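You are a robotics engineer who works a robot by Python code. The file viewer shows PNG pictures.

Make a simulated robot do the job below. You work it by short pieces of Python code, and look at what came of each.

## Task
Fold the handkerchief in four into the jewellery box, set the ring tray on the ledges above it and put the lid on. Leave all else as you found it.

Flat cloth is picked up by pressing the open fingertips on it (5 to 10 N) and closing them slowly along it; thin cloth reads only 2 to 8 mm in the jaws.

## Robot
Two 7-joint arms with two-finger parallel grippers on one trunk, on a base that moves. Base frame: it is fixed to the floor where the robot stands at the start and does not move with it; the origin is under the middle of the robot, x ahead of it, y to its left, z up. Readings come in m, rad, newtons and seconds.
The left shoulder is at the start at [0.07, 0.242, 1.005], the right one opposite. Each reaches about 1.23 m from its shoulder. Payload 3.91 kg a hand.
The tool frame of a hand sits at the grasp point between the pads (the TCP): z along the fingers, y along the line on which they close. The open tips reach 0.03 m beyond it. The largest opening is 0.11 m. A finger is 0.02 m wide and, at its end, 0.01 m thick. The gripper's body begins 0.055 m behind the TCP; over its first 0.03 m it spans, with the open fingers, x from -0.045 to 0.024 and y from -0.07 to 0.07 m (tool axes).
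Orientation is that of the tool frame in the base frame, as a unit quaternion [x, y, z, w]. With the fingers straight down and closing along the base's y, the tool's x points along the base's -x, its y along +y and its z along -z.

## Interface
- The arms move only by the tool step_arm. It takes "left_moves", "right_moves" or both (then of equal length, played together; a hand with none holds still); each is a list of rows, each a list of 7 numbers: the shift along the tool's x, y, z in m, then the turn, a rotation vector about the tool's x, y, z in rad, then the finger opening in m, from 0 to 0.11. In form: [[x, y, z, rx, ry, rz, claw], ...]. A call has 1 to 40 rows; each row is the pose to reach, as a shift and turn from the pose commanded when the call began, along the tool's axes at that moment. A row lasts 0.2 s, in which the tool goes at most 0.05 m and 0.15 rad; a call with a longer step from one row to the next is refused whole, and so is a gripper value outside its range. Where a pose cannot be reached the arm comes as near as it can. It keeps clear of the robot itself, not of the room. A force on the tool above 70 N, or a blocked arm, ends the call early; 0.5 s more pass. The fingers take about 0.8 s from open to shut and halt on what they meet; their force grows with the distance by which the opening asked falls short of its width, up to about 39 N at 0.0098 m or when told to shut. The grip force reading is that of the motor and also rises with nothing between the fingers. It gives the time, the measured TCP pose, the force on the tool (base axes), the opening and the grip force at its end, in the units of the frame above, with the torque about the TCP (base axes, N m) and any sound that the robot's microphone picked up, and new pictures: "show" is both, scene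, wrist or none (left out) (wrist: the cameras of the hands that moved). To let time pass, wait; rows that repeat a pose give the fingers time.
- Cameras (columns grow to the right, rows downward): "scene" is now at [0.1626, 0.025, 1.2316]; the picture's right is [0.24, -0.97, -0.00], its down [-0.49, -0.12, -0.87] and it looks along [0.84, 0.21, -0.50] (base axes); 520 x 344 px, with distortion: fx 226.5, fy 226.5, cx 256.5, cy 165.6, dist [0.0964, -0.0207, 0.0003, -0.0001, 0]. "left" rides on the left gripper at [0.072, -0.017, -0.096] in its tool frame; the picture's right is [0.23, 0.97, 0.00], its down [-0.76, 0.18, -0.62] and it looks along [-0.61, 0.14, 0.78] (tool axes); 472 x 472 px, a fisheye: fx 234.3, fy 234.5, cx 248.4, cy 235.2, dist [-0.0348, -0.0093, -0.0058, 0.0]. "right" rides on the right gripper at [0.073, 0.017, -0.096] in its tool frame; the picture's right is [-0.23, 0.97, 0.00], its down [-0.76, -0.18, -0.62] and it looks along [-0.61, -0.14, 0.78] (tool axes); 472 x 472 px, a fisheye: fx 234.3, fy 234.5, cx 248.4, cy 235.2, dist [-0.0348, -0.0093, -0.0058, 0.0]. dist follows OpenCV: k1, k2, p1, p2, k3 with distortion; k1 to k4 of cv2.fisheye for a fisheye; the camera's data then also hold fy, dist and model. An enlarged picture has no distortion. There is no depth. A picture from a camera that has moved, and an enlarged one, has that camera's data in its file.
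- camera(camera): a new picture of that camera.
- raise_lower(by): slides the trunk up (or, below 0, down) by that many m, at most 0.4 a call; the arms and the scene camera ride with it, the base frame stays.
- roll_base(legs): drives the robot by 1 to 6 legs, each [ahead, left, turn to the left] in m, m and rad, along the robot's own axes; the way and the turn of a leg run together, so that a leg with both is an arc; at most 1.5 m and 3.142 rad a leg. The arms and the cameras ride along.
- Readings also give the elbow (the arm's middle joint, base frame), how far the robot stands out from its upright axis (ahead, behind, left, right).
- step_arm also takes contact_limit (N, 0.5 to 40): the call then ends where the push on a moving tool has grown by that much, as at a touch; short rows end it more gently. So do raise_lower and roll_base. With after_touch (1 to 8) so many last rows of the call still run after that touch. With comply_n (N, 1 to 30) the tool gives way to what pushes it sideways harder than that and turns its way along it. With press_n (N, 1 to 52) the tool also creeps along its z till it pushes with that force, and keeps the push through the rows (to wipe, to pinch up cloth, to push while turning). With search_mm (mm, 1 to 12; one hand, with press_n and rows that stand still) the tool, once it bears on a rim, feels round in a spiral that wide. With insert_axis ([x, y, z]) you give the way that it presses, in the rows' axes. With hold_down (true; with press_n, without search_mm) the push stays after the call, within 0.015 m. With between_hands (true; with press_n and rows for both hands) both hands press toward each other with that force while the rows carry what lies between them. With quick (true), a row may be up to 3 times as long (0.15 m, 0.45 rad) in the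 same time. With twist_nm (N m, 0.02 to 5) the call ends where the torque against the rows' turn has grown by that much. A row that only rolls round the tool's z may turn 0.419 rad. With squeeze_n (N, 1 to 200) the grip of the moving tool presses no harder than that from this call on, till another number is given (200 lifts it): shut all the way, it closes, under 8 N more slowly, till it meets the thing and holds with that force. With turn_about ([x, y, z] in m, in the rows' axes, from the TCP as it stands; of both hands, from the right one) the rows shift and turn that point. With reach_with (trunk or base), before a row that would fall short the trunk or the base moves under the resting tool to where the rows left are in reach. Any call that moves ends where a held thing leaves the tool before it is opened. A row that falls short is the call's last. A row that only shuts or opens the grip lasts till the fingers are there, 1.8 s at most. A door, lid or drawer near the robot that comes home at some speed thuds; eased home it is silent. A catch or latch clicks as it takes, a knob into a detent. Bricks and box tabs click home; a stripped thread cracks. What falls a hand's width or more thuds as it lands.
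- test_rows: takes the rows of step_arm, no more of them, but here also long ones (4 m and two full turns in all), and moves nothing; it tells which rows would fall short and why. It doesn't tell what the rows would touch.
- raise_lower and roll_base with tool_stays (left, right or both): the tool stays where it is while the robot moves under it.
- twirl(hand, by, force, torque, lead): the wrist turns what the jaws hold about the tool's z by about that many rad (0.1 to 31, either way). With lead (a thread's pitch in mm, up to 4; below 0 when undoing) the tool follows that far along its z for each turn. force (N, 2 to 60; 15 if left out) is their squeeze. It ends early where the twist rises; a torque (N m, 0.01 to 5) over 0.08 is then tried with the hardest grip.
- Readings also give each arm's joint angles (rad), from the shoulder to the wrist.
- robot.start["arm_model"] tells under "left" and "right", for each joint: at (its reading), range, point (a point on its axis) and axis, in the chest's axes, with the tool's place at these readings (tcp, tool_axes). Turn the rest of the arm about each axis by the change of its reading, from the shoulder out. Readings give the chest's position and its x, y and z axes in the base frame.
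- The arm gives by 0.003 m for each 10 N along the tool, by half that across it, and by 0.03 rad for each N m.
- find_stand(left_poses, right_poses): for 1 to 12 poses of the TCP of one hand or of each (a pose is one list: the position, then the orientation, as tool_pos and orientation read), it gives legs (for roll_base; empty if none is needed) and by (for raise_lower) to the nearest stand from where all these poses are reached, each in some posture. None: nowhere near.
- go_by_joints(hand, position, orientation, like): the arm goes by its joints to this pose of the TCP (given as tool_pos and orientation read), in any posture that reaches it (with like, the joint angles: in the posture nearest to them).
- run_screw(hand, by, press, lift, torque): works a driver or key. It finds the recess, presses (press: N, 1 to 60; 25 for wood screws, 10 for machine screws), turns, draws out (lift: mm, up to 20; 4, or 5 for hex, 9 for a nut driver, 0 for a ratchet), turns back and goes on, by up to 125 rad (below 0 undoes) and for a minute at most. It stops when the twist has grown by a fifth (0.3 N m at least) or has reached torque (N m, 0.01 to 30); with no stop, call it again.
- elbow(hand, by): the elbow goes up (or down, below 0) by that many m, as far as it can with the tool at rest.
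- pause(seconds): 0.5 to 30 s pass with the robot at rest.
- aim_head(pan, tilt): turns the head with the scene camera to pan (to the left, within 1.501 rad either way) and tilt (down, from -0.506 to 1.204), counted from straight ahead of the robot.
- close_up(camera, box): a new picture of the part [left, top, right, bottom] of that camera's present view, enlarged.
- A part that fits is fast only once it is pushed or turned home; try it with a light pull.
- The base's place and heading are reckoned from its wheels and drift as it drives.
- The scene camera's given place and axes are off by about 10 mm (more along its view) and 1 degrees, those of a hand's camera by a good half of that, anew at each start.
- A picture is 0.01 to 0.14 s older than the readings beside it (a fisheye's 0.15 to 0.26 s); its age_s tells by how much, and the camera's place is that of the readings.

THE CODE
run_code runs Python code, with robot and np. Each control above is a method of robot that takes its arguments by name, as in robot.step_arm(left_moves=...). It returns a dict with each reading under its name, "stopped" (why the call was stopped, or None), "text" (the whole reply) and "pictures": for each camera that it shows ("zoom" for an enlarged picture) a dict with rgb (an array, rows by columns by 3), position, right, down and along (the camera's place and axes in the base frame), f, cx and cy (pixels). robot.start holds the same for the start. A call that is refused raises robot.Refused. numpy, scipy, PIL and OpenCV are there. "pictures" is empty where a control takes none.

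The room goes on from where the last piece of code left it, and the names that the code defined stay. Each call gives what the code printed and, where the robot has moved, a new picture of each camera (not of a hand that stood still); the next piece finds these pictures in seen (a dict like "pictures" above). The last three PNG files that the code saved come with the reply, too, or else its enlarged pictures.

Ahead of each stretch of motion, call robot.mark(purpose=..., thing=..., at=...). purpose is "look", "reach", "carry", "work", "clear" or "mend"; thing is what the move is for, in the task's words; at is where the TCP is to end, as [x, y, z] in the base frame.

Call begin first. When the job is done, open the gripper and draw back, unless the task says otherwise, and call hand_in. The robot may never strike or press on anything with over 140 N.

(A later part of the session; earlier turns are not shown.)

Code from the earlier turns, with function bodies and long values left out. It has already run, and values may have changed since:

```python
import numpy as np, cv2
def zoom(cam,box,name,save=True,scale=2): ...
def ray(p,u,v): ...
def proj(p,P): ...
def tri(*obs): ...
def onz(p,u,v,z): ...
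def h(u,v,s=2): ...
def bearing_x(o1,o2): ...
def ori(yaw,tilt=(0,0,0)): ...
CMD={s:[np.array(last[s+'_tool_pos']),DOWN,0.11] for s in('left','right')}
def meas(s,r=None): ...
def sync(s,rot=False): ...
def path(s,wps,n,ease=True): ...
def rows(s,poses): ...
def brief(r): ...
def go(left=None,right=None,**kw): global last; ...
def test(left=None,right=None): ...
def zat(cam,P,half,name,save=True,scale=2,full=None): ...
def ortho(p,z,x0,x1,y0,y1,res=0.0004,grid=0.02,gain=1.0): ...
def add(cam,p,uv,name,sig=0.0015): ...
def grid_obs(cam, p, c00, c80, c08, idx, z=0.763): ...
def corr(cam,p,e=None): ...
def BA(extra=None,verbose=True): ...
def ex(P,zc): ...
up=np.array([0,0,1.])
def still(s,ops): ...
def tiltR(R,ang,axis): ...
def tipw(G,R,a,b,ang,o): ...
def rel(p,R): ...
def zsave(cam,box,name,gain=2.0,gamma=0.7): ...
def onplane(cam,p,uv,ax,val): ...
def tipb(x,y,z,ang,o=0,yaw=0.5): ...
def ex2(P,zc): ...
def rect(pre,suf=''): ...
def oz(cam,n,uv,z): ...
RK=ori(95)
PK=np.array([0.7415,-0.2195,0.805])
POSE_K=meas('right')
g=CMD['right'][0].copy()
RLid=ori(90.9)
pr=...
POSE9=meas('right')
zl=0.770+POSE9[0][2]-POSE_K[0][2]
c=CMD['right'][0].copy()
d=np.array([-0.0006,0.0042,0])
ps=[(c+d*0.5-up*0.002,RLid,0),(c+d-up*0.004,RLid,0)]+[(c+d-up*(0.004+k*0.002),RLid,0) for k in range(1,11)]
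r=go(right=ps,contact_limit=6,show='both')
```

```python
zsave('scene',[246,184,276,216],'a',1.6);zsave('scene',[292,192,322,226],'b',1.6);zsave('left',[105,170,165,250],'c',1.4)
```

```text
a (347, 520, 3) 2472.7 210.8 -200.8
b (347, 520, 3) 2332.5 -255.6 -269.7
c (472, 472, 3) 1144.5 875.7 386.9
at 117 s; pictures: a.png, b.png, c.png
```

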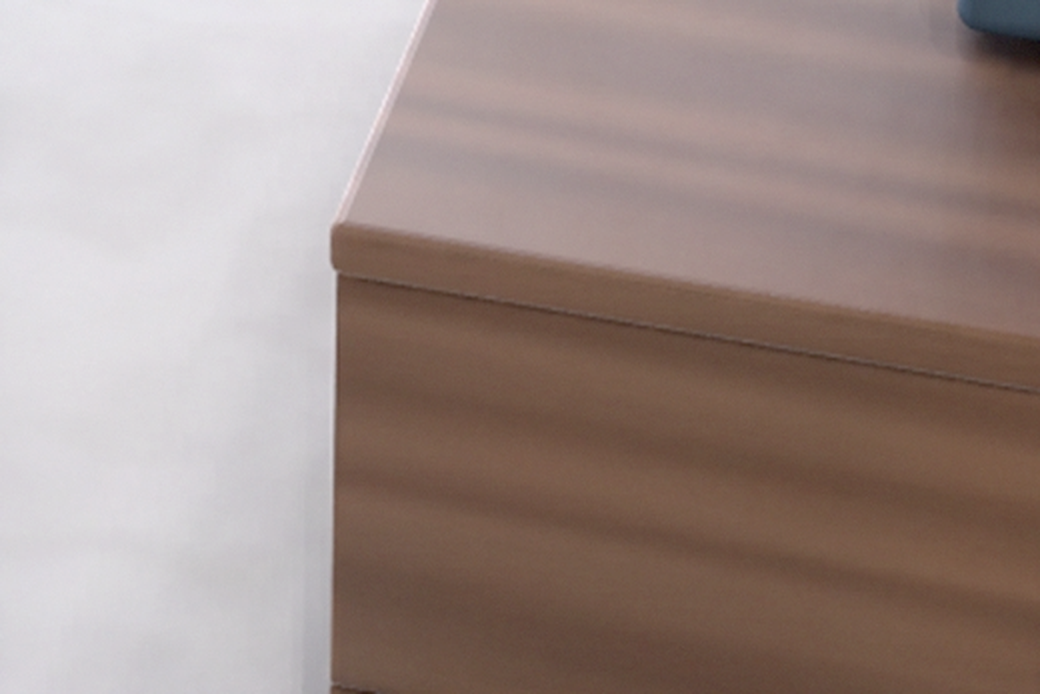

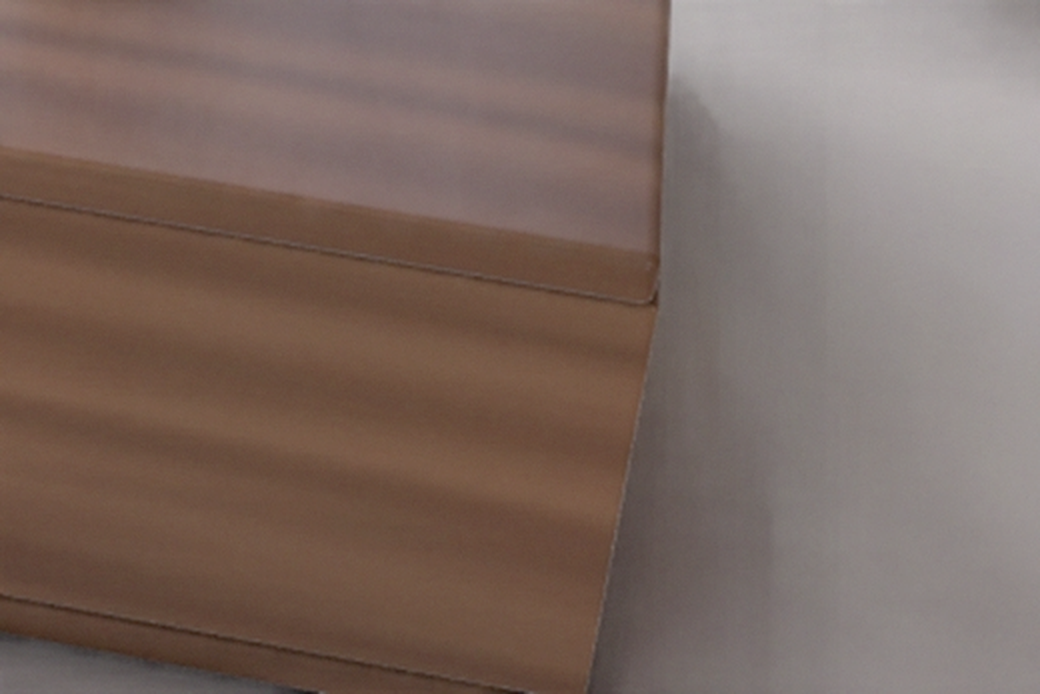

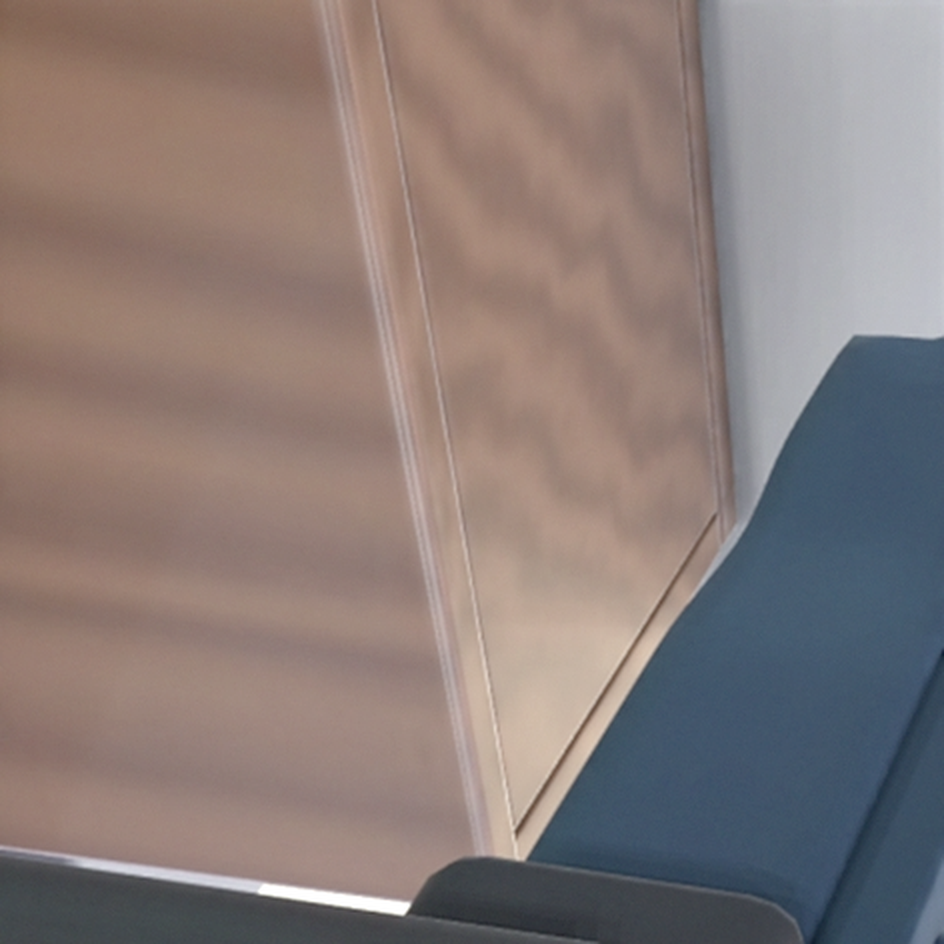

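```python
sync('right');c=CMD['right'][0].copy()
robot.mark(purpose='clear',thing='lid',at=[0.66,-0.10,0.95])
r=go(right=[(c,RLid,0.045)])
r=go(right=path('right',[(c+up*0.04,RLid,0.06),((0.66,-0.10,0.95),RLid,0.09)],12),show='both')
zsave('scene',[235,145,335,235],'a',1.4);zsave('left',[20,85,175,250],'b',1.3)
```

```text
t 117.5 stopped None
left [0.6911 0.2768 0.9303] err [ 0.0008 -0.0003  0.0002] rot [0.002 0.002 0.   ] F [-0.1, 0.4, 0.4] open 0.0597 gf 0.0 q [1.82, 0.995, -1.634, 2.004, 1.747, -1.648, 1.011]
right [0.7349 0.0872 0.8754] err [-0.0006  0.0009 -0.0012] rot [-0.0014  0.0014 -0.0044] F [-0.4, 0.6, 0.8] open 0.0443 gf 0.1 q [1.52, 0.344, -1.382, 1.719, 1.541, -1.745, -0.215]
t 120.7 stopped None
left [0.691  0.2766 0.9304] err [ 0.0007 -0.0005  0.0003] rot [0.002 0.002 0.   ] F [-0.1, -0.5, -1.0] open 0.0597 gf 0.0 q [1.817, 0.997, -1.632, 2.002, 1.747, -1.649, 1.009]
right [ 0.6621 -0.102   0.9473] err [ 0.0021 -0.002  -0.0027] rot [ 0.0028  0.0029 -0.0016] F [0.3, 0.3, 0.7] open 0.0902 gf 0.1 q [1.616, 0.712, -1.346, 2.028, 1.71, -1.778, -0.251]
a (347, 520, 3) 879.3 151.0 79.6
b (472, 472, 3) 209.5 449.1 449.1
at 121 s; pictures: scene, right, a.png, b.png
```

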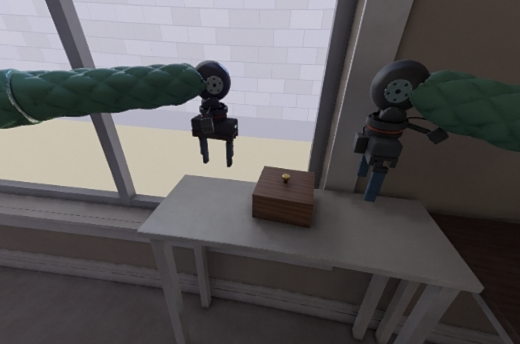

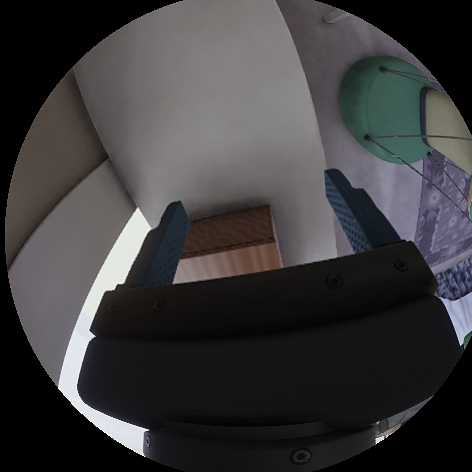

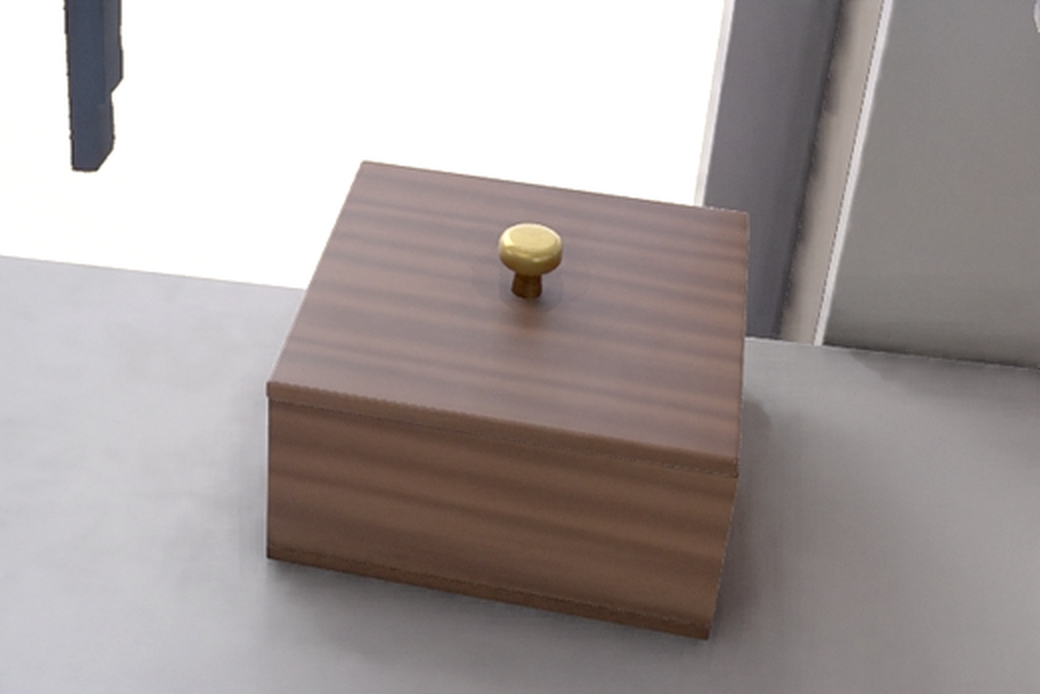

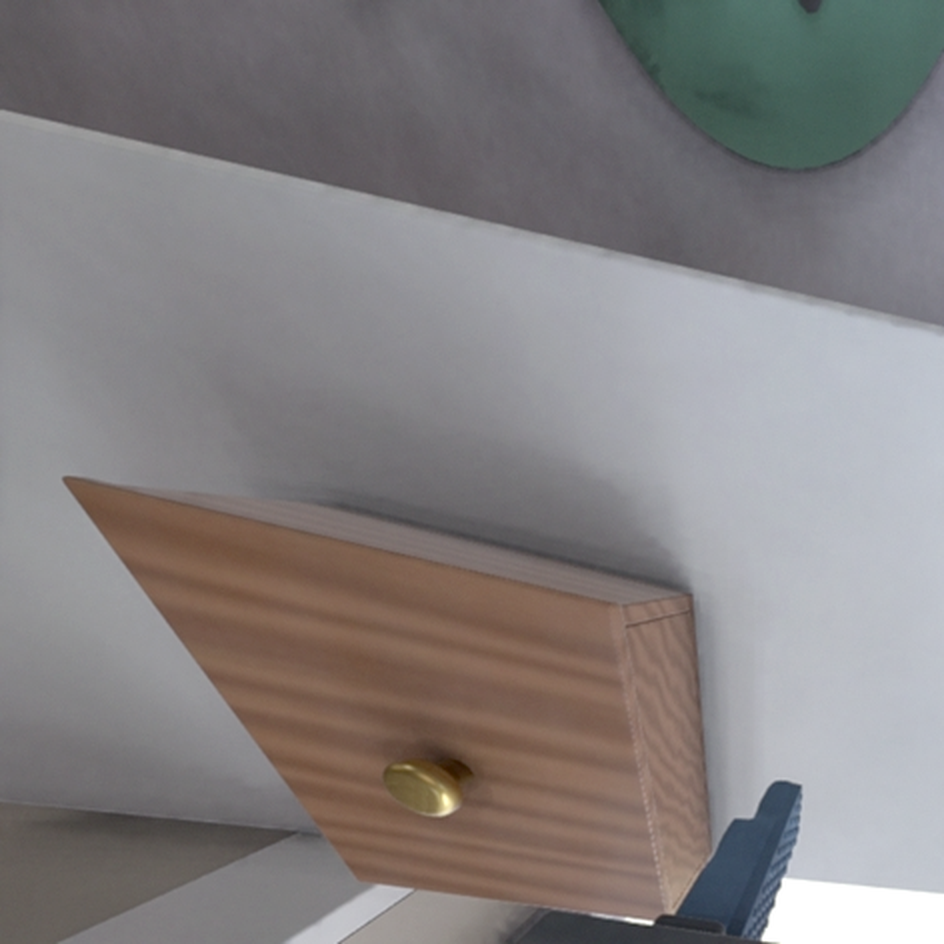

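Request:
hand_in()

```text
Handed in.
```

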